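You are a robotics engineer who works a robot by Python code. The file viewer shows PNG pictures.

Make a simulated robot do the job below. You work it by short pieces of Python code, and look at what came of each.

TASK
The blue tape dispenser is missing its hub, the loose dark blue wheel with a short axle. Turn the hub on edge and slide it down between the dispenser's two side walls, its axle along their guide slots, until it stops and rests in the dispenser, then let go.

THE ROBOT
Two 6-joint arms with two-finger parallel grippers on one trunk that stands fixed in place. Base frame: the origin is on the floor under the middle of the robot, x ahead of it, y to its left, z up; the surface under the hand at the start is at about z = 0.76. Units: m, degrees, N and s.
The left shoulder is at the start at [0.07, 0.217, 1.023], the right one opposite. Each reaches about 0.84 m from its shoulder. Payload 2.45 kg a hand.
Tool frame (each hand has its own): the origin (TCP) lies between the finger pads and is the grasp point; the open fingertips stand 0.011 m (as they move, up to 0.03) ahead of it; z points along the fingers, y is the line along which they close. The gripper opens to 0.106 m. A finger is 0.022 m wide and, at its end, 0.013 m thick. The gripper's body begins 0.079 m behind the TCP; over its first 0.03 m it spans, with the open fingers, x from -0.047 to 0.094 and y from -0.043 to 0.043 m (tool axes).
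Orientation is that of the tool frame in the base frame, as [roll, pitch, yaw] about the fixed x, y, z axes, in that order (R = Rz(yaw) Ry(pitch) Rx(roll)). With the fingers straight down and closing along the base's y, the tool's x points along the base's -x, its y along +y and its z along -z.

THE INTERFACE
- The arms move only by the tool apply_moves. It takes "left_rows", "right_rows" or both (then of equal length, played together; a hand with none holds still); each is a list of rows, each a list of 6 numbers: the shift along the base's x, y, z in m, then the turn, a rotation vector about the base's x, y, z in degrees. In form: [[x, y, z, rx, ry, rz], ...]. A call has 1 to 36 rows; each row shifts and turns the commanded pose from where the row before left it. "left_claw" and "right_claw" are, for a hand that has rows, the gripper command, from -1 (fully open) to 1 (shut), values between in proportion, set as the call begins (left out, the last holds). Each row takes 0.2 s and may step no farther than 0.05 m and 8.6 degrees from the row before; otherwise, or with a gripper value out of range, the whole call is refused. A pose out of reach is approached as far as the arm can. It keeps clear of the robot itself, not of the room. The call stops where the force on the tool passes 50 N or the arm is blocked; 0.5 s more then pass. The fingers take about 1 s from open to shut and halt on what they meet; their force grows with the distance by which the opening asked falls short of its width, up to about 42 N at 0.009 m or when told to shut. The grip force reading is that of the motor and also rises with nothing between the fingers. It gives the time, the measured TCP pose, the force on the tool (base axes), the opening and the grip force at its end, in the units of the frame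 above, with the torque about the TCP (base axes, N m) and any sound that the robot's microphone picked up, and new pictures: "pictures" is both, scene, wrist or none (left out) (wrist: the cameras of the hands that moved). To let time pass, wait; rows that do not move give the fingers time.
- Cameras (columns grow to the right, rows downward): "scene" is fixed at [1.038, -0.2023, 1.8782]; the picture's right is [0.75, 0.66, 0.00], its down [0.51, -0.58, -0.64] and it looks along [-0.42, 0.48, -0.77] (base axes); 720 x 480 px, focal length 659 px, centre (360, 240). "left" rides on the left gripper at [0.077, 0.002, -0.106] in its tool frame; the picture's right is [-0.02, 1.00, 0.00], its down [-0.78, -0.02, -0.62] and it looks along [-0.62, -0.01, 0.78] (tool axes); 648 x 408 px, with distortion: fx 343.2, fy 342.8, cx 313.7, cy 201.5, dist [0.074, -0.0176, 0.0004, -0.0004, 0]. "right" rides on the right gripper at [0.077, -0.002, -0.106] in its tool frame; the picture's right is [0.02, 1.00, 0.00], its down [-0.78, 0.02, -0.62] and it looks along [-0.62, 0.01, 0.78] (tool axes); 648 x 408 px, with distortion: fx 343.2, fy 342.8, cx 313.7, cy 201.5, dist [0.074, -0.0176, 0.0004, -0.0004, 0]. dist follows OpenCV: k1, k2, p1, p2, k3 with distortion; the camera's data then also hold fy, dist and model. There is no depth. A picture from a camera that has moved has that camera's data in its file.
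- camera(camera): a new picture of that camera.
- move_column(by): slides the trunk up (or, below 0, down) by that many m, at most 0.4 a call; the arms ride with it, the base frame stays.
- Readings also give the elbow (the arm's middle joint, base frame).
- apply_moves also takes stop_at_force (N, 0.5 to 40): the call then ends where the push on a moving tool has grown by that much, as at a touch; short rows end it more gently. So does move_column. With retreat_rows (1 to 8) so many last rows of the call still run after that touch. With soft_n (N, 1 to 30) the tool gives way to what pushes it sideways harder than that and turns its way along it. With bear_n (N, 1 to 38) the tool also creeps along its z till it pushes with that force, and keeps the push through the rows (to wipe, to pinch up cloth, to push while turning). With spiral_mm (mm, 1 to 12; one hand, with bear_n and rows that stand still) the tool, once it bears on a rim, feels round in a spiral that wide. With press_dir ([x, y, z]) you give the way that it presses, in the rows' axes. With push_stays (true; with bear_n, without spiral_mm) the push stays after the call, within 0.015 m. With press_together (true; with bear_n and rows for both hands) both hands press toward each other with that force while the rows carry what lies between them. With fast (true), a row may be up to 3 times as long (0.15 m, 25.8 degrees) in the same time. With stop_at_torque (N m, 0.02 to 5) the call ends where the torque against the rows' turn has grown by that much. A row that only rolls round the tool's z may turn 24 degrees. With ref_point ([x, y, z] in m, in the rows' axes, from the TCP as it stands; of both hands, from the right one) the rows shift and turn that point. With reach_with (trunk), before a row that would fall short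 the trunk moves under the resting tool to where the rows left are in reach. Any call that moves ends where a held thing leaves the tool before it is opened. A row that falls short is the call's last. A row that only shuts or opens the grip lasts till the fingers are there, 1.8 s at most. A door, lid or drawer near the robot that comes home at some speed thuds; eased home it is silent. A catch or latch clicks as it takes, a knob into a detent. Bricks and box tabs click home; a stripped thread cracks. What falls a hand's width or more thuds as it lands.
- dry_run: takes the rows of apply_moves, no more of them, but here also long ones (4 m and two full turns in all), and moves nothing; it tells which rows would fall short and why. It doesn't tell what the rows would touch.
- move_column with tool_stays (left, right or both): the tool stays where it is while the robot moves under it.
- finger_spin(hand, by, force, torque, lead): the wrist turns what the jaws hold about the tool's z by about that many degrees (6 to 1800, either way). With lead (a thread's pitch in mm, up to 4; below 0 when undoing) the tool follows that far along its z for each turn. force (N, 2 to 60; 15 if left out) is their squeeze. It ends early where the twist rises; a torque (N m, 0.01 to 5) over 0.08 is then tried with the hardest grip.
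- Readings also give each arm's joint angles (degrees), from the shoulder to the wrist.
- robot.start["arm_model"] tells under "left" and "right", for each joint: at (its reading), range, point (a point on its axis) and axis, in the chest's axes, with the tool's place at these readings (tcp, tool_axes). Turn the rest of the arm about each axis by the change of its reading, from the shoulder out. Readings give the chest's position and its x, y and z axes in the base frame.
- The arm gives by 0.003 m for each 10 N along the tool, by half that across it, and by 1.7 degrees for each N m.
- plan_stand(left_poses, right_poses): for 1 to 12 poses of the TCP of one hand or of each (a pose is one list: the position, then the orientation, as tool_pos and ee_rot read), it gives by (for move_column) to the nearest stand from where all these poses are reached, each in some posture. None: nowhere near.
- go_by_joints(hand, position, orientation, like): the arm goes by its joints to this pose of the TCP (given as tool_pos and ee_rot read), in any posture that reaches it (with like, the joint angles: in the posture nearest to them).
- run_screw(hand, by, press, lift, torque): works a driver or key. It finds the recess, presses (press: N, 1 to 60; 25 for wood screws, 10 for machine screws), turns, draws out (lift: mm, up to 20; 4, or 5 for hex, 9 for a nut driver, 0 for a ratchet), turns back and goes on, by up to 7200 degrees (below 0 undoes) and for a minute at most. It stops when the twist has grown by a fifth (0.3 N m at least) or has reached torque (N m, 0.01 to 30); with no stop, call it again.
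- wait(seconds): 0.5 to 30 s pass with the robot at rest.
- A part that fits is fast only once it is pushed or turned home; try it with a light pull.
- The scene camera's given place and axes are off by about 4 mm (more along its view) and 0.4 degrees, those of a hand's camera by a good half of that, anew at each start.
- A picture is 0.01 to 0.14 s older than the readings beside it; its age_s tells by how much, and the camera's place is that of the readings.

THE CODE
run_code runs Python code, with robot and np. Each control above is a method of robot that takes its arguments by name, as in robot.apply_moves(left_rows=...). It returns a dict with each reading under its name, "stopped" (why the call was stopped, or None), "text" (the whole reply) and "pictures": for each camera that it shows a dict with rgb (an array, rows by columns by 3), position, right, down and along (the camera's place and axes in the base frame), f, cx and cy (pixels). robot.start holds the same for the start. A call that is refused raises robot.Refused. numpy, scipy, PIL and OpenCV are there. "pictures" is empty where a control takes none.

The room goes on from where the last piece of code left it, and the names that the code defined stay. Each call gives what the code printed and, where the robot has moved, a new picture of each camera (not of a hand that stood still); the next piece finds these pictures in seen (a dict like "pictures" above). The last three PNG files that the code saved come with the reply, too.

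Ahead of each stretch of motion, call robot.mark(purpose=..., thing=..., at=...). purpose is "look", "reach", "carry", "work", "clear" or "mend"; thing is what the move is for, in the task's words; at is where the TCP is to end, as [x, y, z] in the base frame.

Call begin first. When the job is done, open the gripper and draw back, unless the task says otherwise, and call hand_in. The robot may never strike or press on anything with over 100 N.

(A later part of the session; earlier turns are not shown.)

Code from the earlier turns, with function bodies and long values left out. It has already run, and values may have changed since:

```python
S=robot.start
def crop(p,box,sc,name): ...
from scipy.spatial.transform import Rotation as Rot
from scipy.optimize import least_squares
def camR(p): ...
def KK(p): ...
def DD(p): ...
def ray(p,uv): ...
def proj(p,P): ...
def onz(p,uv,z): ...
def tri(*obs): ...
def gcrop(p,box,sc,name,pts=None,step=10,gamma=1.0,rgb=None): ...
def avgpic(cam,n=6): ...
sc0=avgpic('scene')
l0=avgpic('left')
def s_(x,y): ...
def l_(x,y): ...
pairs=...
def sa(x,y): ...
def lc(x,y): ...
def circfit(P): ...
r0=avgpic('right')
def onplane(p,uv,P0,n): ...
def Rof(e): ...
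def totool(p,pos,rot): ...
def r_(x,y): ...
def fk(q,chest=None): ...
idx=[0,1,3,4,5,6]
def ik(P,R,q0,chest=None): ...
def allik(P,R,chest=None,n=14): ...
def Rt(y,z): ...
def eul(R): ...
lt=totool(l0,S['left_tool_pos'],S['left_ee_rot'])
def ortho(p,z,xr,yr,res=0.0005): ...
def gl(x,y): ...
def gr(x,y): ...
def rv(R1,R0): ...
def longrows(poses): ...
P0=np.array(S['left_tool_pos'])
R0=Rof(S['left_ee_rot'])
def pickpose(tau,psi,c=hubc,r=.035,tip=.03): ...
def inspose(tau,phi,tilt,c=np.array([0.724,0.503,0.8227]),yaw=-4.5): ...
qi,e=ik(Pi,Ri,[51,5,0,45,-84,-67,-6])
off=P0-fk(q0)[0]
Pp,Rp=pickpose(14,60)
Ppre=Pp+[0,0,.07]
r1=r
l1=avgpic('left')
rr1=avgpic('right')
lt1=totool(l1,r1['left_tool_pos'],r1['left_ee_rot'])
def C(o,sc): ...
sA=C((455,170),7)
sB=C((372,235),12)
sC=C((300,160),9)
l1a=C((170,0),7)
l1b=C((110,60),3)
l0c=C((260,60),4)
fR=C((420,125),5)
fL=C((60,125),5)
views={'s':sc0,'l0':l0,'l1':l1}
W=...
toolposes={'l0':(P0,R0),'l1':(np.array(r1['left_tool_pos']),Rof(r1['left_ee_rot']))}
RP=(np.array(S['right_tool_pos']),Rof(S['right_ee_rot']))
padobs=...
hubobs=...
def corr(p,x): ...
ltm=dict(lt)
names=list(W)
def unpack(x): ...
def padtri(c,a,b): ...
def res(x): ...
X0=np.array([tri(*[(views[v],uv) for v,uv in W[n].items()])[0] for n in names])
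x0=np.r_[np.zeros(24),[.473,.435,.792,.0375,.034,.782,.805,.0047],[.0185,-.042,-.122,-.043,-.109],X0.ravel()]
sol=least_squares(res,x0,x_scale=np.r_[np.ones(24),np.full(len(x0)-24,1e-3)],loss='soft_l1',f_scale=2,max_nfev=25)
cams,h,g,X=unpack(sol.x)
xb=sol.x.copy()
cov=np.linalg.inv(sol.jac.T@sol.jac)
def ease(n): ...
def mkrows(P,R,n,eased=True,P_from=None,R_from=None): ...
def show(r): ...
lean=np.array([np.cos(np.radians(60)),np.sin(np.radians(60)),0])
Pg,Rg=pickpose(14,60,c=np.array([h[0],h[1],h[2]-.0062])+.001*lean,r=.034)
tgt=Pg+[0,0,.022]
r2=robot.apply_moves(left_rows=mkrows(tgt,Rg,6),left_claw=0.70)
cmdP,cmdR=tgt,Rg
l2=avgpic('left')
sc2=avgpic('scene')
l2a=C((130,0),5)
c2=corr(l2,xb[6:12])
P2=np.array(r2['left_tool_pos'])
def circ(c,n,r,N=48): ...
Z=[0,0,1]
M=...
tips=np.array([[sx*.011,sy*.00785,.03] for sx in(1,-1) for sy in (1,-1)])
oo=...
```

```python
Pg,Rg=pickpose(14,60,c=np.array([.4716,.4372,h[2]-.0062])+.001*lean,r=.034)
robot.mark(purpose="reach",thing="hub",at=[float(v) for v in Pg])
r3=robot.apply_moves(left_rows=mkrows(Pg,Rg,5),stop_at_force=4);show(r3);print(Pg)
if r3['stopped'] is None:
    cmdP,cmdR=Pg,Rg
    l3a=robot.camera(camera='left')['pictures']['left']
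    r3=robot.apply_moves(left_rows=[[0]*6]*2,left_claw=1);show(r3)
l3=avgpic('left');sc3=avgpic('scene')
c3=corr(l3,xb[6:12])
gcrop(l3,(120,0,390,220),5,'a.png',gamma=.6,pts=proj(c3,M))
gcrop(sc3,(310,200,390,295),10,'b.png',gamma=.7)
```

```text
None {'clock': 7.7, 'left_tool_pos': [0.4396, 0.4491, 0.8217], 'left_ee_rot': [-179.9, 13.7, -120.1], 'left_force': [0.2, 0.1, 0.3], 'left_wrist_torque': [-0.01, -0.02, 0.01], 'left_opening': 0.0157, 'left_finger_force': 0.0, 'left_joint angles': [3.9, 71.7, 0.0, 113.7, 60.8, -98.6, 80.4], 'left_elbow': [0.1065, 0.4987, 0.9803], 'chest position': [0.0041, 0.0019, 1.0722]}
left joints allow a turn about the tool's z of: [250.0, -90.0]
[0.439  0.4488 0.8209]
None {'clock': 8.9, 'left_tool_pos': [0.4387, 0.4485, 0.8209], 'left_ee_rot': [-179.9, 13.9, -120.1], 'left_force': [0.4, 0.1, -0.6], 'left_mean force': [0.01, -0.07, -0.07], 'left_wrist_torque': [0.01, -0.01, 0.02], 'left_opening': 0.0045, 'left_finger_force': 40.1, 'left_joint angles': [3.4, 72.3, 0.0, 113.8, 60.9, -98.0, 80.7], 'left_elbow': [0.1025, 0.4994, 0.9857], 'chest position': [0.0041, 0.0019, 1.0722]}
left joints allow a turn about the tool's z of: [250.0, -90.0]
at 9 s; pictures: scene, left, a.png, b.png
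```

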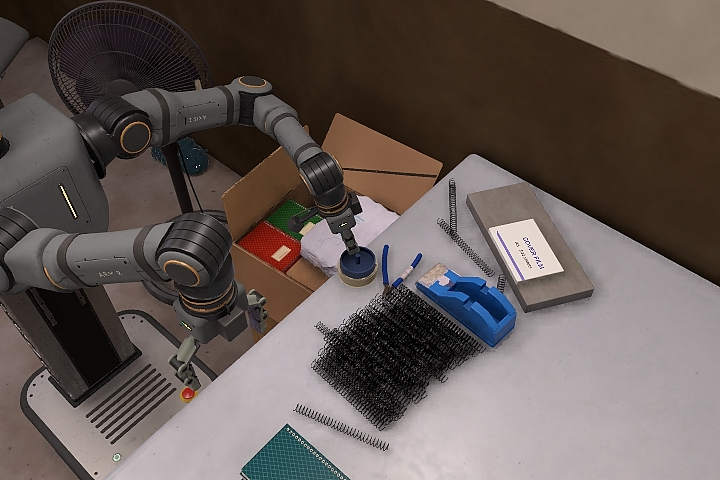

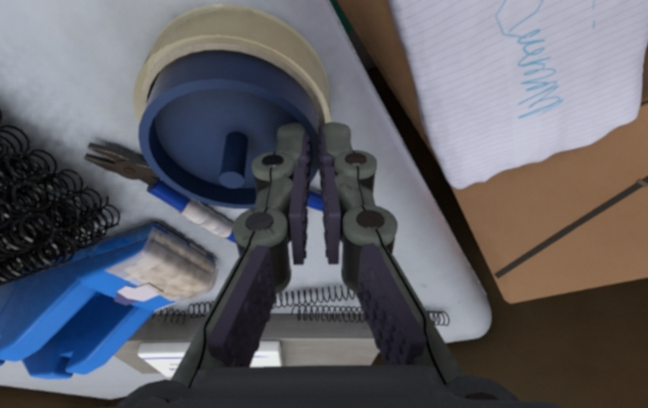

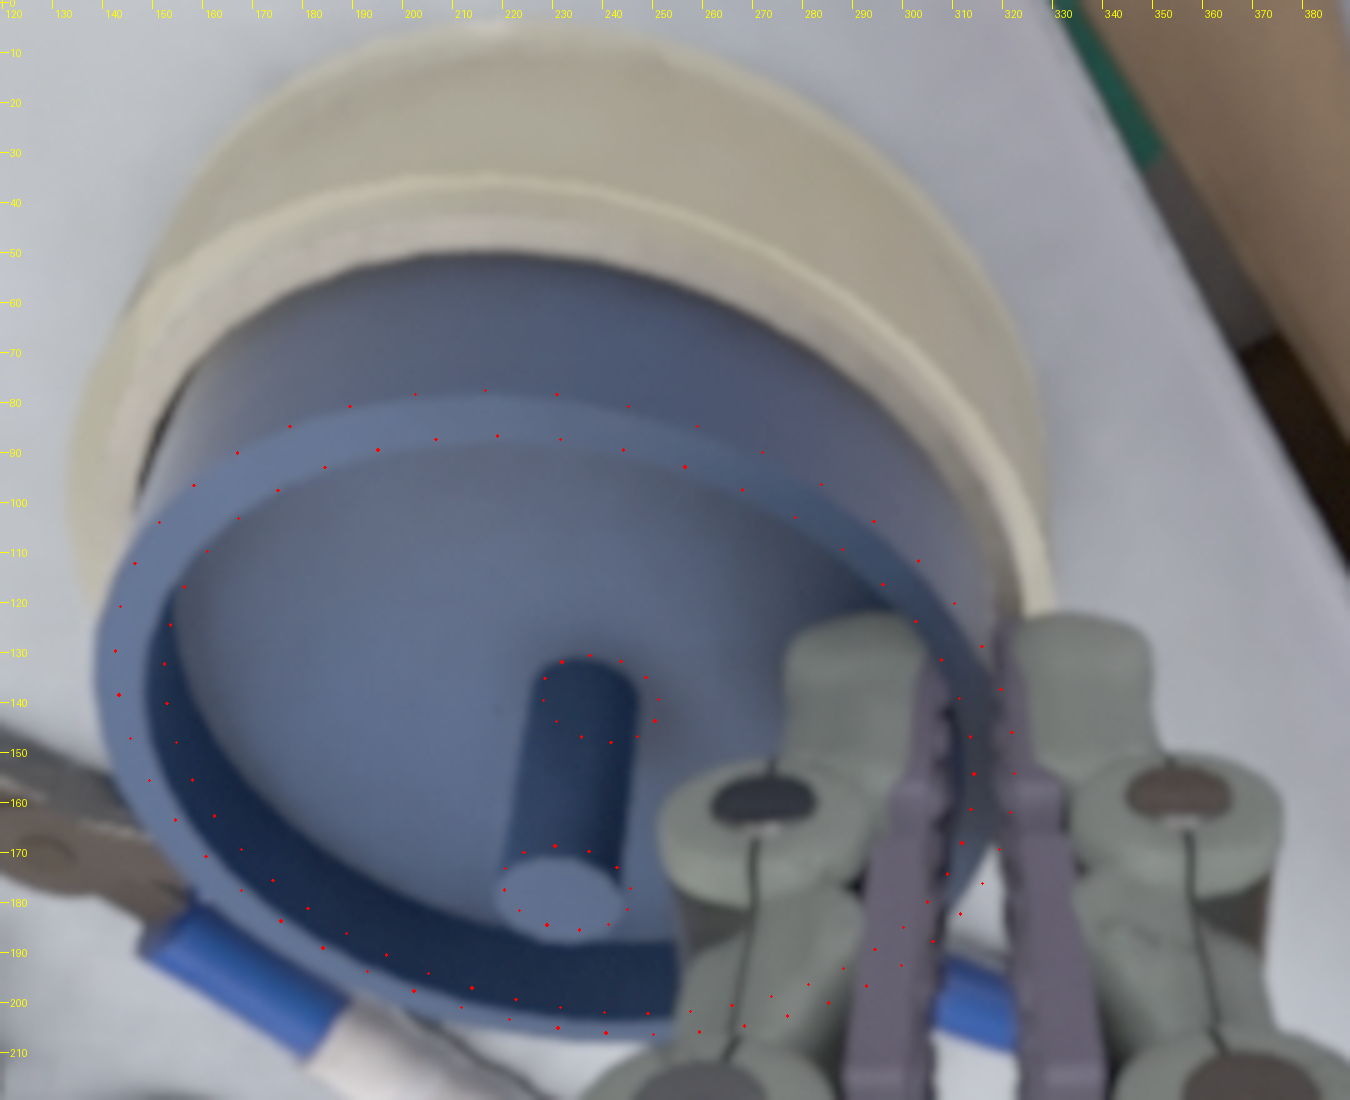

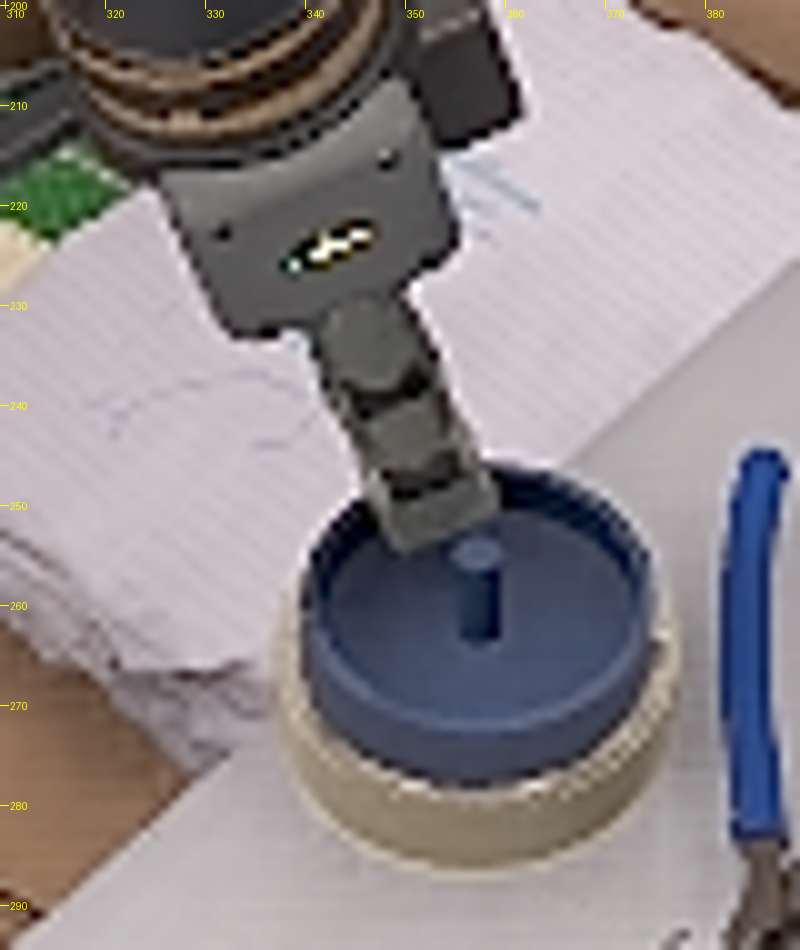

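```python
l3c=C((120,0),5)
ho=[('o',[l3c(*q) for q in [(95,670),(120,575),(200,482),(340,414),(490,395),(630,412),(760,460),(880,535),(125,780),(200,890),(300,957),(420,1003),(550,1033),(660,1042),(990,845),(950,915)]]),
('i',[l3c(*q) for q in [(146,680),(170,595),(240,517),(380,452),(500,440),(620,457),(745,500),(850,570),(905,615),(170,785),(240,875),(350,948),(470,995),(600,1017),(670,1020)]]),
('w',[l3c(*q) for q in [(175,650),(200,735),(270,820),(380,890),(490,928),(650,941)]]),
('at',[l3c(*q) for q in [(555,856),(495,898),(565,944),(623,903),(605,872),(510,872)]]),
('ab',[l3c(*q) for q in [(580,657),(540,672),(620,668),(637,700)]])]
HG={'o':(0,h[3]),'i':(0,h[4]),'w':(h[5]-h[2],h[4]),'at':(h[6]-h[2],h[7]),'ab':(h[5]-h[2],h[7])}
def fithub(ho,cam):
    def f(x):
        n=np.array([x[3],x[4],-1]);n/=np.linalg.norm(n);o=[]
        for k,pts in ho:
            c=x[:3]+n*HG[k][0]
            o+=[np.linalg.norm(onplane(cam,q,c,n)-c)-HG[k][1] for q in pts]
        return np.array(o)*1e3
    s=least_squares(f,[0,-.034,.024,-.25,0],x_scale=[1e-3]*3+[.01]*2);n=np.array([s.x[3],s.x[4],-1]);n/=np.linalg.norm(n)
    return s.x[:3],n,np.std(s.fun)
hc,hn,e=fithub(ho,cams['lt']);print(hc,hn,e,np.degrees(np.arcsin(hn[:2])))
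print('expected',Rg.T@(np.array([.4716,.4372,h[2]])-Pg),Rg.T@np.array(Z))
gcrop(l3,(0,210,220,390),6,'a.png',gamma=.7,pts=proj(c3,X[-8:]))
gcrop(sc3,(455,270,505,320),20,'b.png',gamma=.7,pts=proj(cams['s'],X[-8:]))
gcrop(rr1,(430,0,648,200),5,'c.png',gamma=.6)
```

```text
[-0.0004 -0.0339  0.0225] [-0.2555  0.0363 -0.9661] 0.429637574039221 [-14.8047   2.082 ]
expected [-0.0005 -0.034   0.0237] [-0.2419 -0.     -0.9703]
at 9 s; pictures: a.png, b.png, c.png
```

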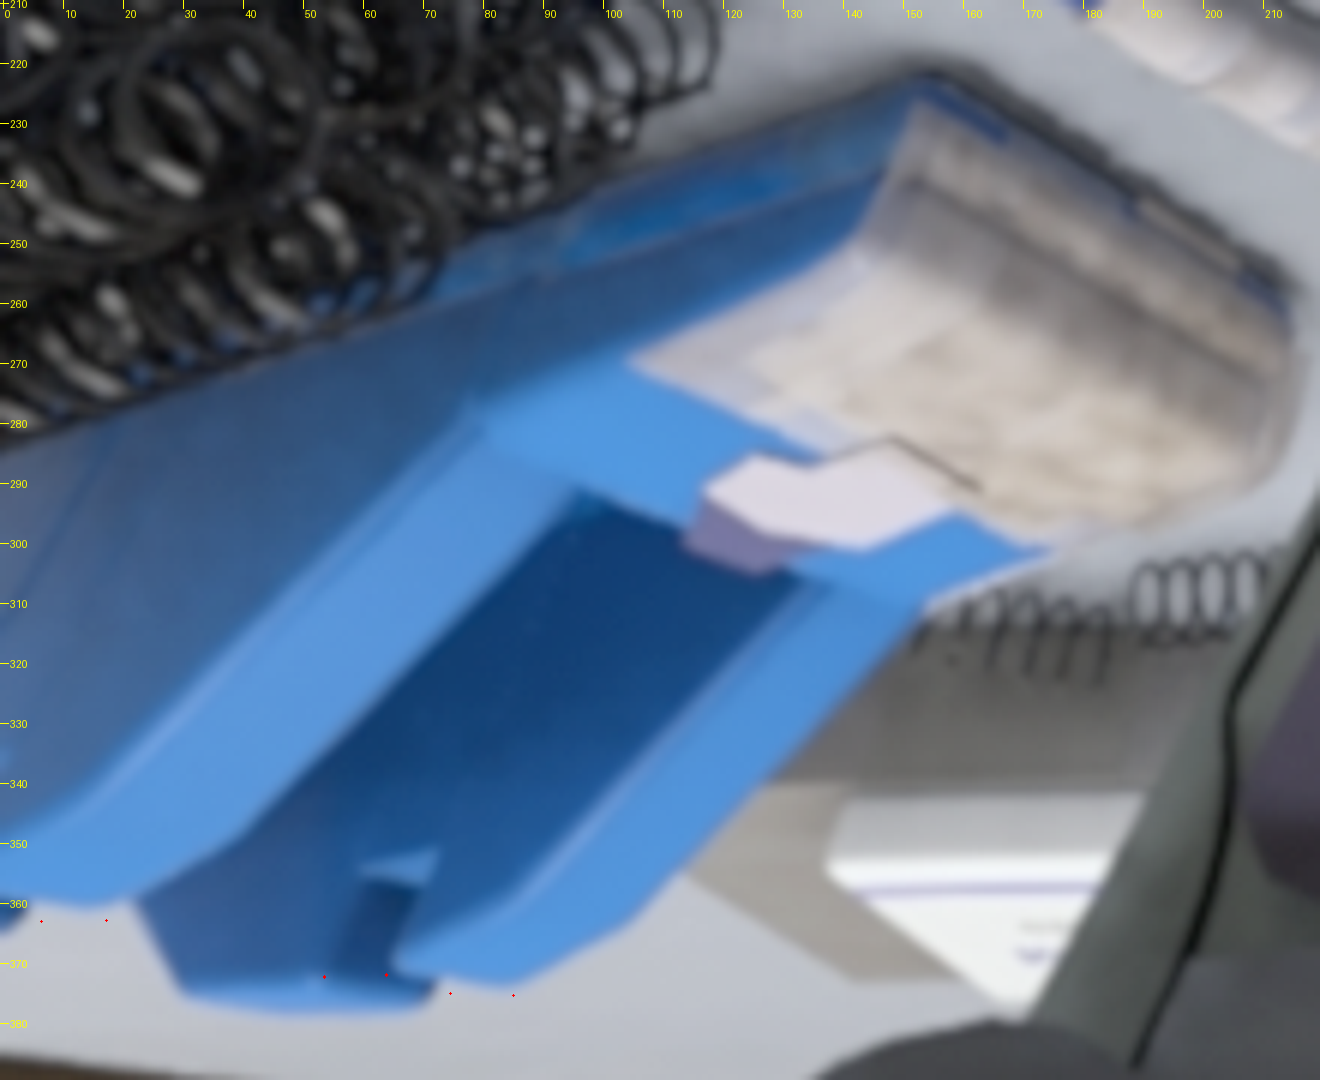

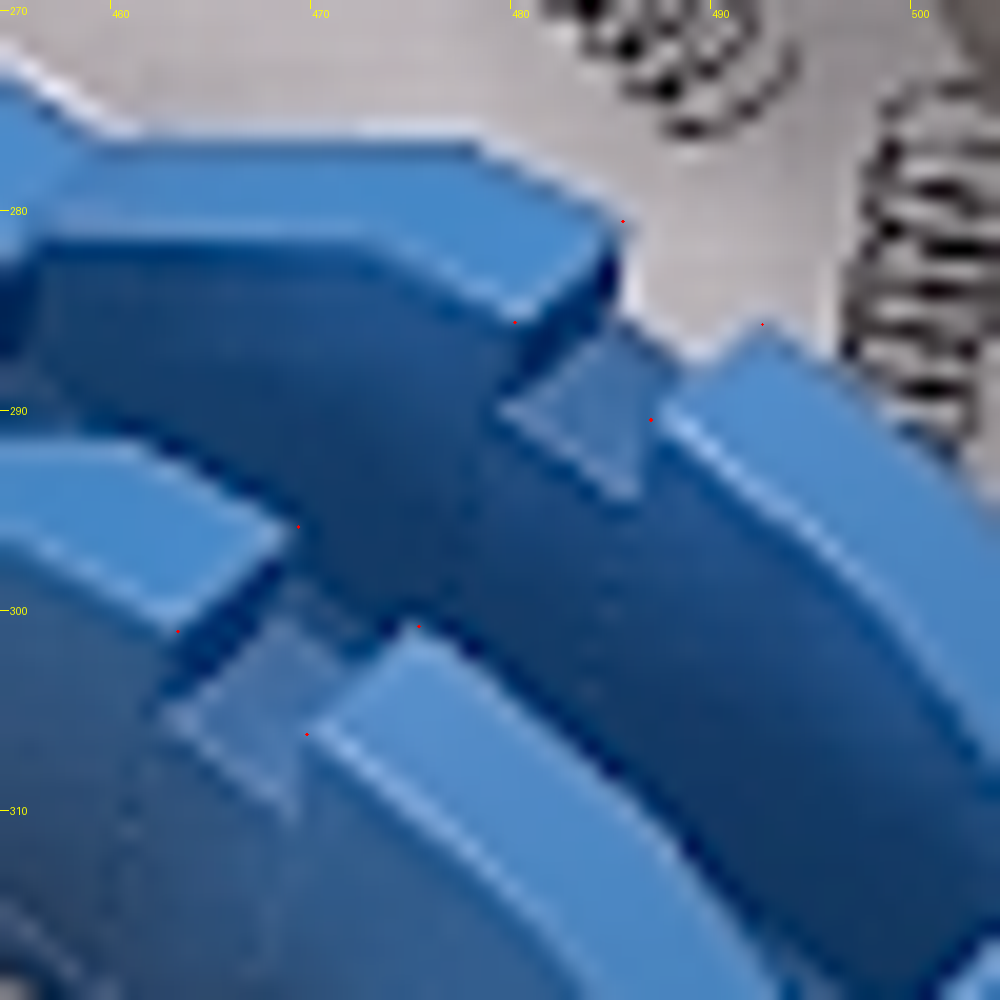

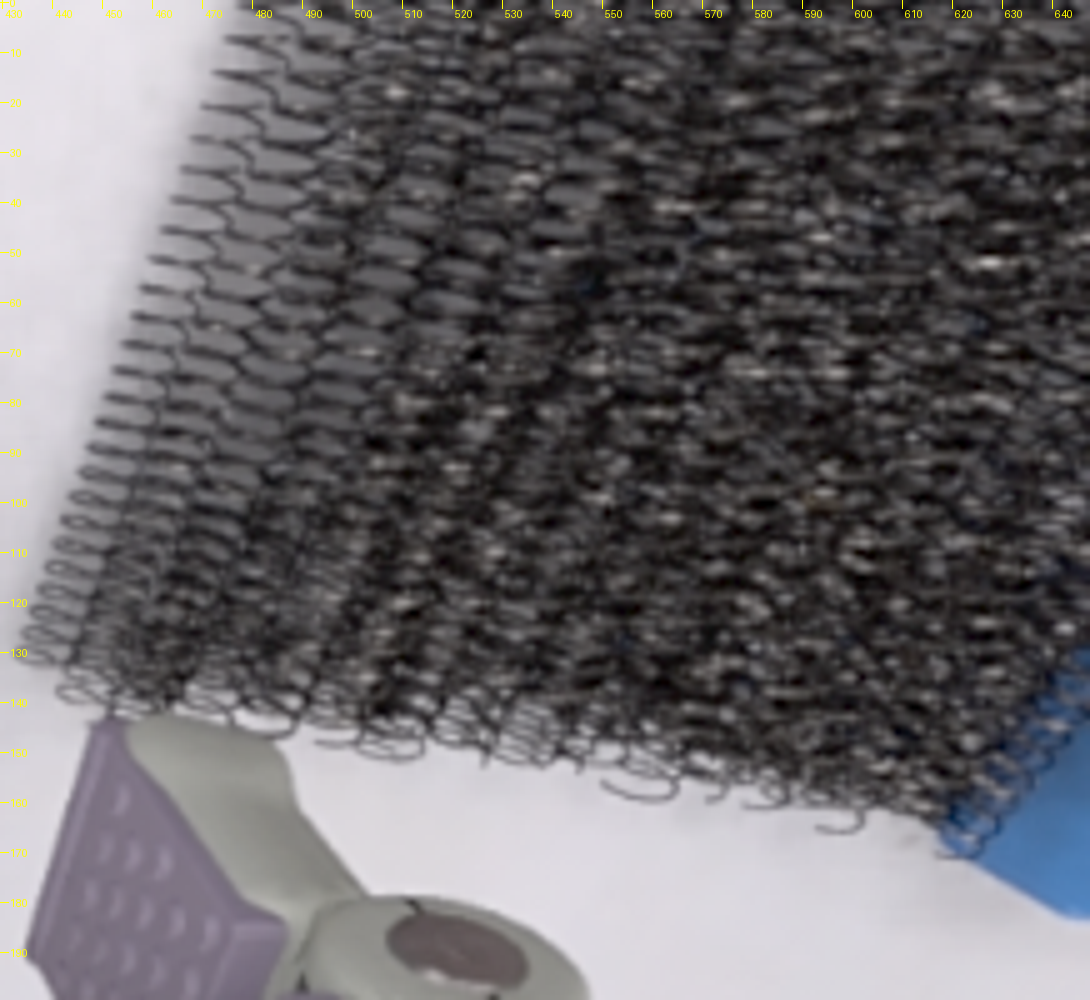

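```python
sD=C((455,270),20);l2b=C((0,190),6);l3b=C((0,210),6)
fl={'Fff':{'s':sD(495,410),'l2':l2b(512,808),'l3':l3b(440,845)},'Ffr':{'s':sD(635,508),'l2':l2b(432,832),'l3':l3b(355,870)},
'Fnf':{'s':sD(160,715),'l2':l2b(120,692)},'Fnr':{'s':sD(298,818),'l2':l2b(32,720)},
'Tnfo':{'s':sD(172,625),'l2':l2b(56,808)},'Tnfi':{'s':sD(292,533),'l2':l2b(208,848)},'Tffi':{'s':sD(515,320),'l2':l2b(468,916),'l3':l3b(390,968)},'Tffo':{'s':sD(622,228),'l2':l2b(580,944),'l3':l3b(518,988)},
'Kni':{'s':sD(130,440),'l2':l2b(322,785),'l3':l3b(235,840)},'Kfo':{'s':sD(475,140),'l2':l2b(695,880),'l3':l3b(630,922)},
'B':{'s':s_(190,327),'l2':l2b(697,320),'l3':l3b(622,363),'l0':l_(113,290)}}
cams['l2']=c2;cams['l3']=c3
FP={}
for k,o in fl.items():
    FP[k],e=tri(*[(cams[v],uv) for v,uv in o.items()]);print(k,FP[k],e)
for a,b,c in [((229,265.5),(585,181.5),(560,159.3)),((258.5,268.5),(626,188.5),(598.5,166)),((187,262),(529,173.5),(509,151.3))]:
    print(tri((cams['l0'],a),(r0,b),(rr1,c)))
hcen=hc-hn*.0125
def tool_for(center,Rtool): return center-Rtool@hcen
_,Ri=inspose(14.5,8,2)
cA=Pg+[0,0,.04]+Rg@hcen; cB=np.array([.7195,.5045,.887])
def bez(pts,u):
    pts=[np.array(p,float) for p in pts]
    while len(pts)>1: pts=[a+(b-a)*u for a,b in zip(pts[:-1],pts[1:])]
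    return pts[0]
ctrl=[cA,cA+[.04,-.0,.05],cB+[-.09,-.03,.015],cB]
N=22;w=rv(Ri,Rg);print(np.linalg.norm(w))
path=[]
for u in ease(N):
    R=Rot.from_rotvec(w*u,degrees=True).as_matrix()@Rg; path.append((tool_for(bez(ctrl,u),R),R))
ch=np.array(r3['chest position'])+off;q=np.array(r3['left_joint angles'])
hubpts=np.vstack([circ(hc,hn,h[3],24),circ(hc-hn*.025,hn,h[3],24),circ(hc-hn*.038,hn,h[7],6)])
for P,R in path:
    q,e=ik(P,R,q,ch);print(np.round(q),round(e,4),(P+R@hcen).round(3),round((P+hubpts@R.T)[:,2].min(),3),fk(q,ch)[2][5].round(3),fk(q,ch)[2][3].round(3))
print(robot.dry_run(left_rows=mkrows(Pg+[0,0,.04],Rg,4)+longrows(path))['text'])
```

```text
Fff [0.7135 0.5225 0.8213] [array([ 0. , -0.1]), array([-1.4, -0.6]), array([1.4, 0.4])]
Ffr [0.7306 0.5215 0.8218] [array([ 0. , -0.1]), array([-1.6, -0.4]), array([1.6, 0.2])]
Fnf [0.7096 0.4718 0.8211] [array([ 0.1, -0.2]), array([-0.5, -0.6])]
Fnr [0.7266 0.4705 0.8214] [array([ 0.1, -0.2]), array([-0.4, -0.5])]
Tnfo [0.7089 0.4717 0.8355] [array([ 0.1, -0.2]), array([-0.4, -0.4])]
Tnfi [0.7111 0.4889 0.8352] [array([ 0.2, -0.4]), array([-0.8, -0.9])]
Tffi [0.7133 0.5225 0.8361] [array([ 0. , -0.1]), array([-1.5, -0.3]), array([1.5, 0.1])]
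Tffo [0.7145 0.5395 0.8357] [array([ 0.1, -0.3]), array([-1.1, -0.6]), array([0.7, 0.1])]
Kni [0.6918 0.4896 0.831 ] [array([ 0.1, -0.1]), array([-1.1, -1.1]), array([1. , 0.9])]
Kfo [0.6961 0.5418 0.8301] [array([-0.1,  0.2]), array([-1.4, -0.2]), array([1.8, 0.5])]
B [0.6241 0.4774 0.7939] [array([-0.5,  0.6]), array([-1.2,  0.6]), array([2.1, 0.9]), array([0.3, 0. ])]
(array([0.746 , 0.3401, 0.8155]), [array([-0.6, -1.9]), array([-0.5,  0.6]), array([1.3, 1.8])])
(array([0.7537, 0.3884, 0.8173]), [array([-0.4, -1.6]), array([0.1, 0.6]), array([0.7, 1.5])])
(array([0.7354, 0.2738, 0.8156]), [array([-0.6, -1.6]), array([-0.6,  0.3]), array([1.3, 1.9])])
109.28624175876286
[   9.   75.    0.  115.   65. -102.   81.] 0.0 [0.472 0.436 0.827] 0.801 [0.413 0.403 1.071] [0.115 0.508 0.997]
[  14.   65.    0.  114.   56. -112.   75.] 0.0 [0.475 0.437 0.83 ] 0.805 [0.42  0.396 1.075] [0.134 0.49  0.956]
[  16.   62.    0.  114.   52. -115.   71.] 0.0062 [0.479 0.437 0.835] 0.809 [0.422 0.392 1.078] [0.141 0.484 0.946]
[  16.   62.    0.  115.   50. -115.   68.] 0.0163 [0.485 0.437 0.84 ] 0.814 [0.42  0.388 1.081] [0.142 0.484 0.946]
[  17.   61.    0.  115.   47. -115.   64.] 0.0274 [0.492 0.438 0.845] 0.819 [0.42  0.385 1.082] [0.144 0.482 0.943]
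[  17.   60.    0.  116.   43. -115.   59.] 0.039 [0.5   0.44  0.851] 0.825 [0.42  0.381 1.083] [0.147 0.478 0.938]
[  18.   57.    0.  116.   37. -115.   51.] 0.0506 [0.51  0.442 0.857] 0.831 [0.422 0.376 1.081] [0.153 0.471 0.927]
[  21.   49.    0.  114.   23. -115.   39.] 0.0607 [0.521 0.444 0.862] 0.836 [0.434 0.368 1.071] [0.171 0.446 0.9  ]
[  33.   16.    0.  100.  -35. -115.    7.] 0.045 [0.533 0.447 0.868] 0.839 [0.512 0.296 1.047] [0.256 0.303 0.848]
[  37.   14.    0.   96.  -40. -115.    1.] 0.029 [0.547 0.451 0.873] 0.842 [0.529 0.292 1.056] [0.272 0.293 0.858]
[  41.   13.    0.   91.  -43. -115.   -5.] 0.0112 [0.562 0.455 0.877] 0.845 [0.545 0.29  1.064] [0.286 0.285 0.87 ]
[  43.   11.    0.   87.  -47. -113.   -9.] 0.0 [0.577 0.459 0.881] 0.847 [0.56  0.285 1.066] [0.296 0.277 0.879]
[  45.    9.    0.   83.  -51. -108.  -12.] 0.0 [0.593 0.464 0.885] 0.849 [0.575 0.277 1.056] [0.302 0.267 0.882]
[  46.    7.    0.   79.  -55. -103.  -15.] 0.0 [0.609 0.469 0.887] 0.85 [0.588 0.27  1.044] [0.306 0.259 0.885]
[ 47.   6.   0.  75. -59. -98. -17.] 0.0 [0.624 0.474 0.889] 0.851 [0.599 0.265 1.032] [0.309 0.253 0.888]
[ 47.   5.   0.  71. -62. -93. -18.] 0.0 [0.64  0.479 0.89 ] 0.852 [0.61  0.261 1.019] [0.312 0.249 0.892]
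[ 48.   5.   0.  67. -65. -89. -19.] 0.0 [0.655 0.483 0.891] 0.852 [0.618 0.259 1.005] [0.314 0.246 0.894]
[ 49.   5.   0.  63. -67. -84. -20.] 0.0 [0.669 0.488 0.891] 0.853 [0.626 0.259 0.992] [0.317 0.245 0.897]
[ 49.   5.   0.  60. -70. -81. -20.] 0.0 [0.682 0.492 0.891] 0.852 [0.632 0.259 0.979] [0.318 0.244 0.9  ]
[ 50.   5.   0.  57. -72. -77. -21.] 0.0 [0.694 0.496 0.89 ] 0.852 [0.637 0.26  0.967] [0.32  0.244 0.902]
[ 50.   5.   0.  54. -75. -74. -21.] 0.0 [0.704 0.499 0.889] 0.851 [0.641 0.262 0.956] [0.322 0.245 0.904]
[ 51.   5.   0.  51. -77. -71. -20.] 0.0 [0.712 0.502 0.888] 0.85 [0.644 0.265 0.946] [0.323 0.246 0.906]
[ 51.   5.   0.  49. -78. -69. -20.] 0.0 [0.72  0.504 0.887] 0.849 [0.646 0.267 0.938] [0.324 0.247 0.908]
left hand would fall short: row 6, 7, 8, 9, 10, 11, 12, 13, 14, 15, 16, 17, 18, 19, 20, 21, 22, 23, 24, 25, 26 (row 6: joint 5 at its end (1 is at the shoulder); short by 0.005 m and 2.0 degrees; another posture of the arm reaches the last pose; with reach_with the robot looks for a place from which the rows are in reach)
at 9 s; pictures: scene
```

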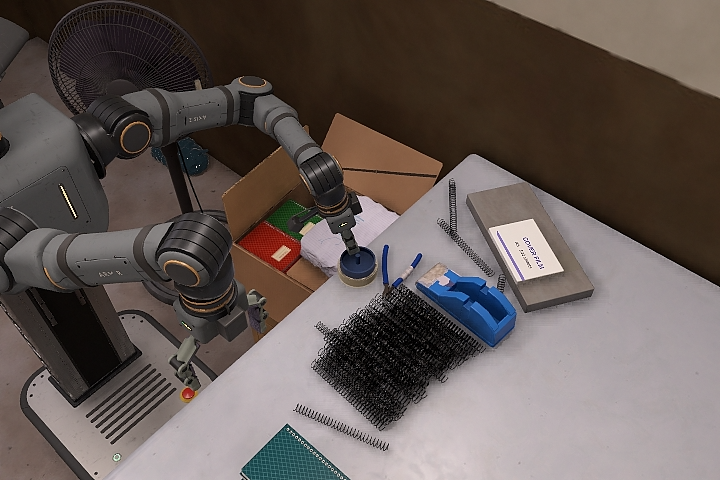

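```python
cB=np.array([.7208,.5050,.885])
PA=Pg+[0,0,.036];PB=tool_for(cB,Ri)
qA,_=ik(PA,Rg,np.array(r3['left_joint angles']),ch);qB,_=ik(PB,Ri,qi,ch)
us=np.linspace(0,1,15)
def qpath(x,us):
    cp=[qA]+[np.insert(v,2,0) for v in x.reshape(-1,6)]+[qB];return np.array([bez(cp,u) for u in us])
def cost(x):
    Q=qpath(x,us);F=[fk(q,ch) for q in Q];Cn=np.array([f[0]+f[1]@hcen for f in F]);o=[]
    o.append(np.diff(Cn,axis=0).ravel()/.02);o.append(np.diff(Cn,2,axis=0).ravel()/.008)
    o.append(np.ravel([rv(F[i+1][1],F[i][1]) for i in range(len(F)-1)])/10)
    o.append(np.diff(Q,axis=0).ravel()/14)
    o.append(np.maximum(0,-106-Q[:,5])/1.);o.append(np.maximum(0,Q[:,1]-qA[1])/1.)
    for f,c in zip(F,Cn):
        need=np.interp(c[0],[.475,.53,.62],[.795,.842,.847]);o.append([max(0,need-(f[0]+hubpts@f[1].T)[:,2].min())/.002])
    return np.concatenate(o)
x0=np.ravel([(qA+(qB-qA)*u)[idx] for u in (.25,.5,.75)])
so=least_squares(cost,x0,max_nfev=30)
Q=qpath(so.x,ease(24));path=[]
for q in Q:
    P,R,pts=fk(q,ch);path.append((P,R));print(np.round(q),(P+R@hcen).round(3),round((P+hubpts@R.T)[:,2].min(),3),R[:,2].round(2),pts[5].round(3),pts[3].round(3))
path[0]=(PA,Rg);path[-1]=(PB,Ri)
crow=longrows(path);a=np.array(crow);print(np.linalg.norm(a[:,:3],axis=1).max(),np.linalg.norm(a[:,3:],axis=1).max())
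print(robot.dry_run(left_rows=mkrows(PA,Rg,4)+crow)['text'])
```

```text
[   8.   75.    0.  115.   65. -102.   81.] [0.472 0.436 0.823] 0.797 [ 0.12  0.21 -0.97] [0.413 0.403 1.067] [0.114 0.508 0.997]
[   9.   74.    0.  115.   63. -102.   79.] [0.478 0.439 0.829] 0.803 [ 0.15  0.23 -0.96] [0.413 0.401 1.071] [0.117 0.506 0.992]
[  10.   72.    0.  115.   59. -103.   76.] [0.486 0.443 0.835] 0.81 [ 0.18  0.26 -0.95] [0.413 0.398 1.074] [0.12  0.504 0.986]
[  12.   70.    0.  115.   55. -104.   71.] [0.495 0.447 0.843] 0.817 [ 0.22  0.3  -0.93] [0.414 0.396 1.078] [0.124 0.5   0.978]
[  14.   68.    0.  115.   50. -104.   66.] [0.506 0.451 0.851] 0.825 [ 0.26  0.33 -0.91] [0.415 0.393 1.08 ] [0.13  0.496 0.967]
[  16.   64.    0.  115.   45. -105.   61.] [0.518 0.456 0.858] 0.832 [ 0.3   0.36 -0.88] [0.418 0.39  1.082] [0.137 0.489 0.955]
[  18.   61.    0.  114.   39. -106.   54.] [0.53  0.461 0.866] 0.84 [ 0.34  0.4  -0.85] [0.422 0.387 1.084] [0.147 0.48  0.941]
[  20.   56.    0.  114.   32. -106.   47.] [0.543 0.466 0.873] 0.847 [ 0.38  0.44 -0.82] [0.428 0.384 1.084] [0.158 0.469 0.926]
[  22.   52.    0.  112.   25. -106.   40.] [0.556 0.471 0.878] 0.852 [ 0.4   0.47 -0.79] [0.435 0.38  1.083] [0.171 0.455 0.912]
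[  25.   47.    0.  111.   17. -106.   32.] [0.569 0.475 0.883] 0.855 [ 0.42  0.51 -0.75] [0.445 0.376 1.081] [0.185 0.438 0.898]
[  27.   42.    0.  108.    9. -105.   25.] [0.582 0.479 0.886] 0.857 [ 0.43  0.54 -0.72] [0.457 0.371 1.078] [0.2   0.42  0.887]
[  29.   37.    0.  106.    2. -103.   17.] [0.595 0.483 0.887] 0.857 [ 0.43  0.58 -0.69] [0.47  0.364 1.074] [0.215 0.4   0.878]
[  31.   32.    0.  103.   -6. -102.   11.] [0.607 0.486 0.888] 0.856 [ 0.43  0.62 -0.66] [0.486 0.357 1.069] [0.23  0.38  0.871]
[ 34.  28.   0.  99. -14. -99.   4.] [0.62  0.489 0.887] 0.854 [ 0.41  0.66 -0.62] [0.502 0.348 1.063] [0.244 0.359 0.867]
[ 36.  24.   0.  95. -22. -96.  -1.] [0.632 0.492 0.886] 0.852 [ 0.4   0.71 -0.59] [0.52  0.339 1.055] [0.257 0.339 0.866]
[ 38.  20.   0.  91. -29. -93.  -6.] [0.643 0.495 0.885] 0.85 [ 0.38  0.75 -0.55] [0.538 0.329 1.046] [0.269 0.321 0.867]
[ 40.  16.   0.  86. -36. -90. -10.] [0.654 0.497 0.885] 0.849 [ 0.36  0.79 -0.5 ] [0.556 0.318 1.036] [0.279 0.305 0.869]
[ 41.  14.   0.  82. -43. -86. -13.] [0.665 0.499 0.885] 0.847 [ 0.34  0.83 -0.44] [0.573 0.308 1.025] [0.288 0.29  0.873]
[ 43.  11.   0.  76. -49. -83. -16.] [0.675 0.501 0.885] 0.847 [ 0.33  0.86 -0.39] [0.589 0.299 1.013] [0.295 0.278 0.878]
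[ 45.   9.   0.  71. -55. -79. -17.] [0.685 0.502 0.886] 0.847 [ 0.32  0.89 -0.32] [0.604 0.29  0.999] [0.302 0.269 0.883]
[ 46.   8.   0.  66. -61. -76. -19.] [0.695 0.503 0.886] 0.847 [ 0.31  0.91 -0.26] [0.616 0.283 0.986] [0.308 0.261 0.889]
[ 48.   7.   0.  61. -66. -74. -19.] [0.703 0.504 0.886] 0.847 [ 0.31  0.93 -0.21] [0.627 0.277 0.972] [0.313 0.256 0.894]
[ 49.   6.   0.  56. -71. -72. -20.] [0.71  0.504 0.886] 0.848 [ 0.31  0.94 -0.15] [0.636 0.273 0.959] [0.318 0.251 0.9  ]
[ 51.   5.   0.  52. -75. -70. -20.] [0.716 0.505 0.885] 0.848 [ 0.32  0.94 -0.11] [0.642 0.269 0.946] [0.322 0.249 0.905]
[ 52.   5.   0.  48. -79. -69. -19.] [0.721 0.505 0.885] 0.847 [ 0.32  0.94 -0.07] [0.647 0.267 0.936] [0.325 0.247 0.91 ]
0.015489562863240627 6.5889111317565625
every row is in reach
at 9 s; pictures: scene
```

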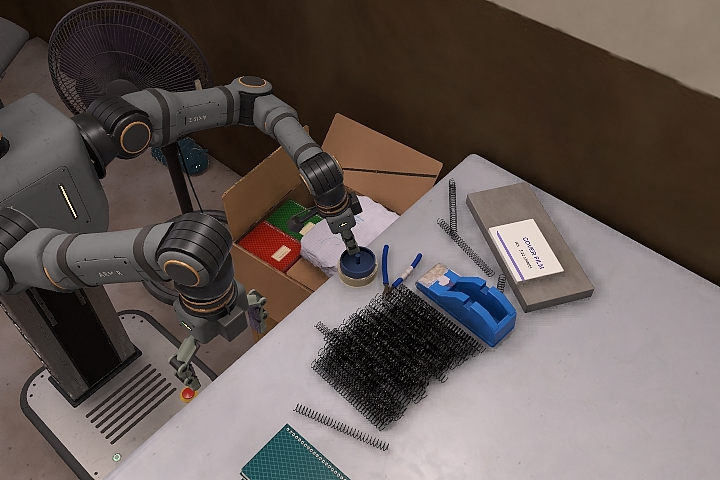

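```python
robot.mark(purpose="carry",thing="hub",at=[float(v) for v in PB])
r4=robot.apply_moves(left_rows=mkrows(PA,Rg,5));show(r4);cmdP,cmdR=PA,Rg
l4=avgpic('left');sc4=avgpic('scene')
def hubmodel(hc,hn): return np.vstack([circ(hc,hn,h[3]),circ(hc,hn,h[4]),circ(hc+hn*HG['at'][0],hn,h[7],12),circ(hc+hn*HG['ab'][0],hn,h[7],12),circ(hc-hn*.025,hn,h[3])])
gcrop(l4,(120,0,390,220),5,'a.png',gamma=.6,pts=proj(cams['lt'],hubmodel(hc,hn)))
gcrop(sc4,(310,200,390,295),10,'b.png',gamma=.7)
```

```text
None {'clock': 10.5, 'left_tool_pos': [0.4408, 0.4495, 0.8566], 'left_ee_rot': [-179.9, 13.9, -120.1], 'left_force': [-0.8, -0.8, -0.9], 'left_wrist_torque': [-0.02, 0.01, 0.0], 'left_opening': 0.0045, 'left_finger_force': 40.6, 'left_joint angles': [9.3, 72.8, 0.0, 113.7, 63.6, -103.1, 79.9], 'left_elbow': [0.1112, 0.5017, 0.9937], 'chest position': [0.0041, 0.0019, 1.0722]}
left joints allow a turn about the tool's z of: [250.0, -90.0]
at 11 s; pictures: scene, left, a.png, b.png
```

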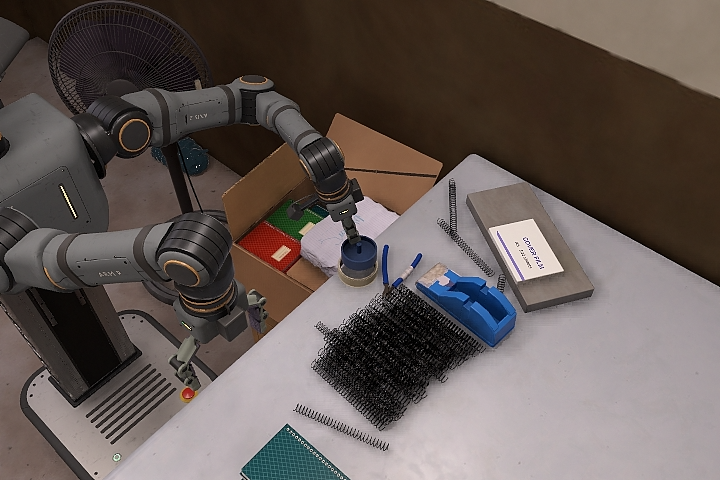

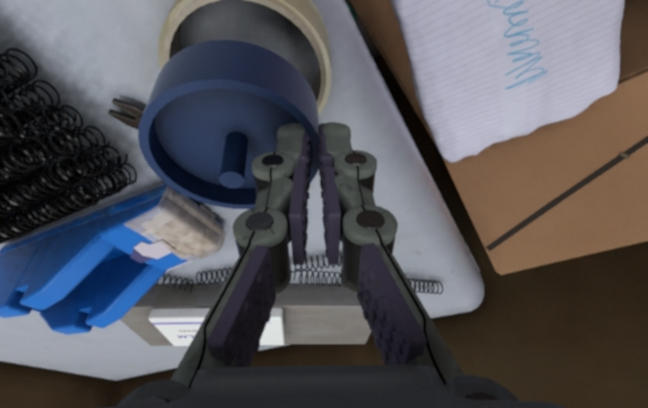

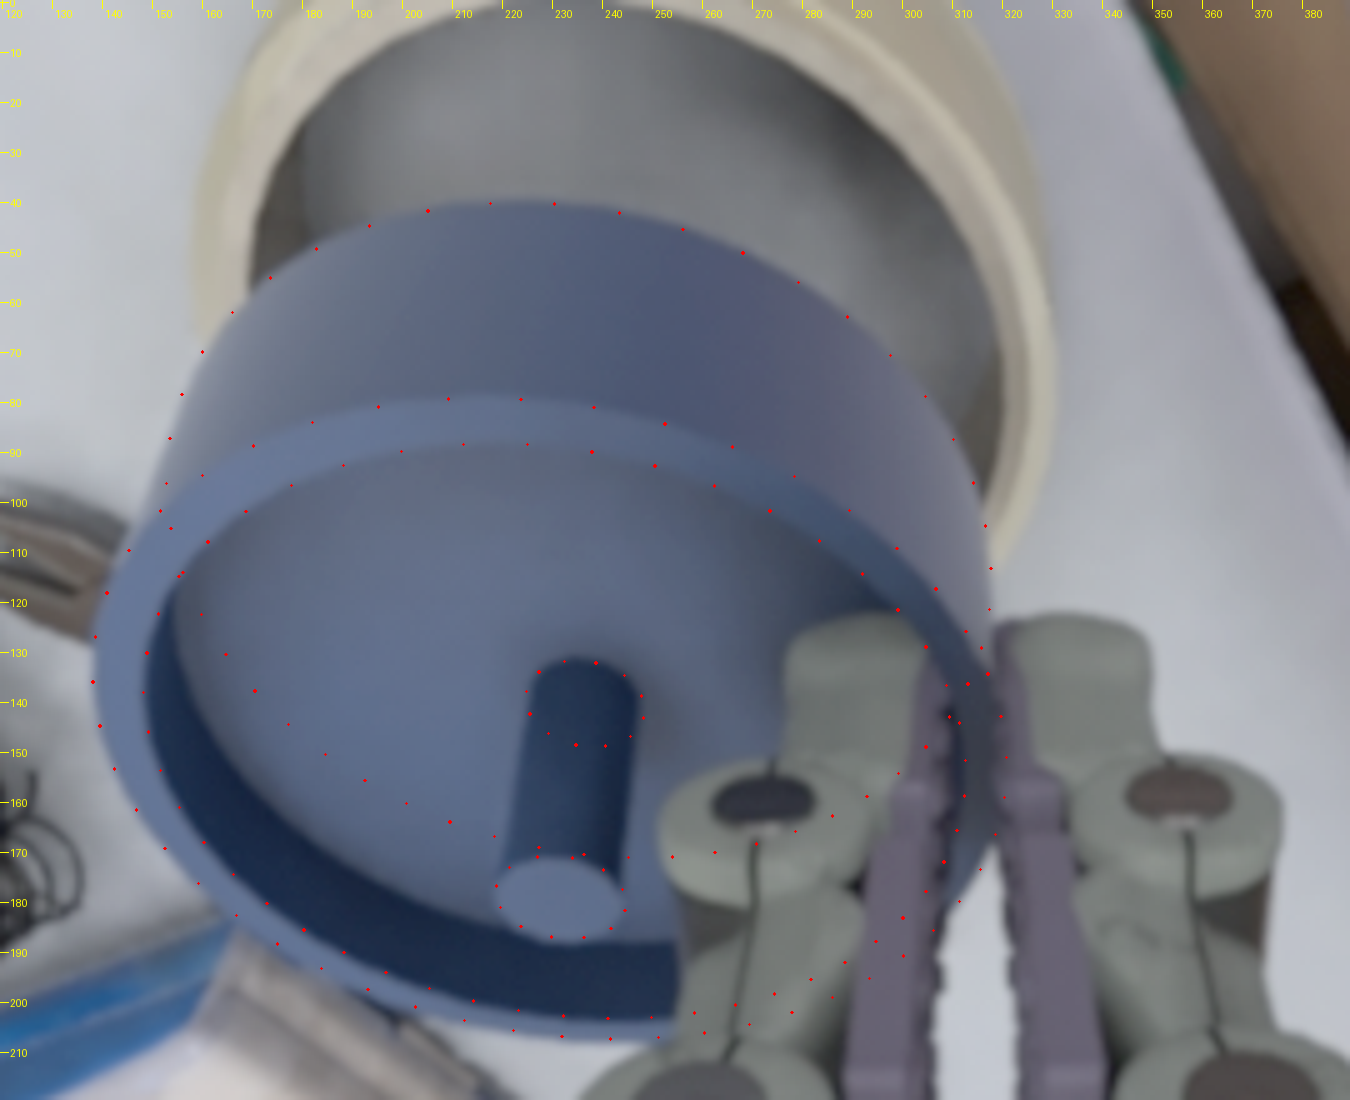

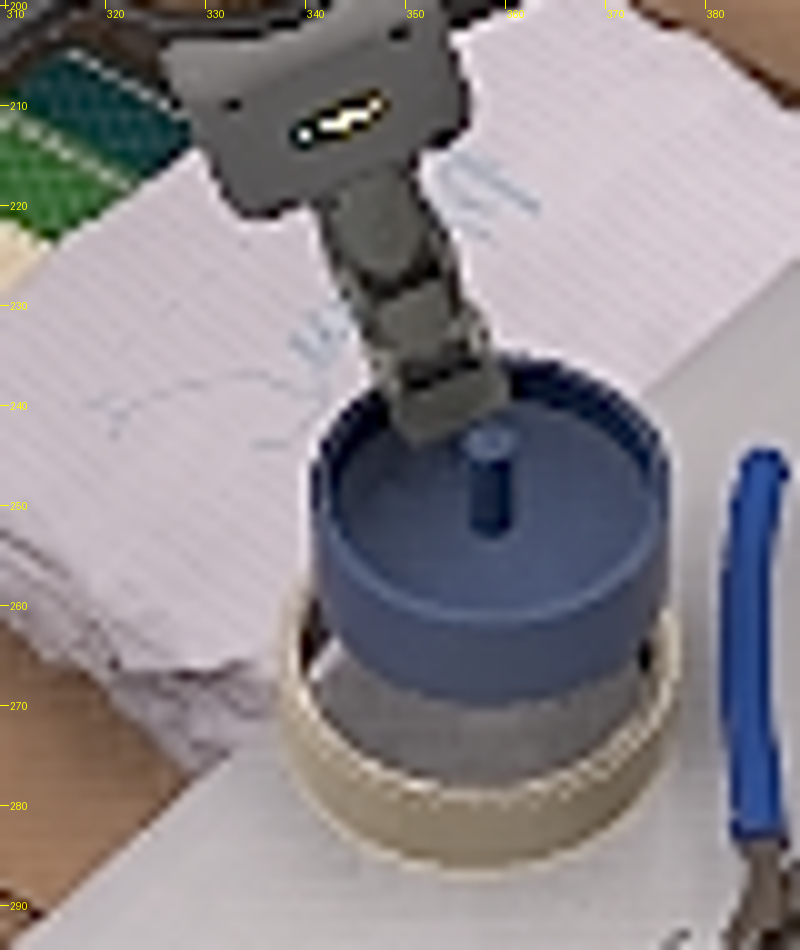

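```python
robot.mark(purpose="carry",thing="hub",at=[float(v) for v in PB])
r5=robot.apply_moves(left_rows=crow);show(r5);cmdP,cmdR=PB,Ri;print(PB,eul(Ri))
l5=avgpic('left');sc5=avgpic('scene');rr5=avgpic('right')
c5=corr(l5,xb[6:12]);P5=np.array(r5['left_tool_pos']);R5=Rof(r5['left_ee_rot'])
FPa=np.array(list(FP.values()))
gcrop(l5,(0,0,340,260),4,'a.png',gamma=.6,pts=np.vstack([proj(cams['lt'],hubmodel(hc,hn)),proj(c5,FPa)]))
gcrop(sc5,(420,245,530,355),10,'b.png',gamma=.7,pts=proj(cams['s'],P5+hubmodel(hc,hn)@R5.T))
```

```text
None {'clock': 15.8, 'left_tool_pos': [0.7171, 0.4724, 0.9198], 'left_ee_rot': [93.9, -7.1, 160.7], 'left_force': [0.0, -0.3, 0.2], 'left_wrist_torque': [-0.01, -0.02, 0.03], 'left_opening': 0.0045, 'left_finger_force': 39.8, 'left_joint angles': [51.8, 5.4, 0.0, 47.9, -78.7, -68.6, -18.9], 'left_elbow': [0.3217, 0.2445, 0.914], 'chest position': [0.0033, 0.0004, 1.0725]}
left joints allow a turn about the tool's z of: [150.0, -190.0]
[0.7171 0.4722 0.921 ] [ 93.9659  -7.2339 160.6093]
at 16 s; pictures: scene, left, a.png, b.png
```

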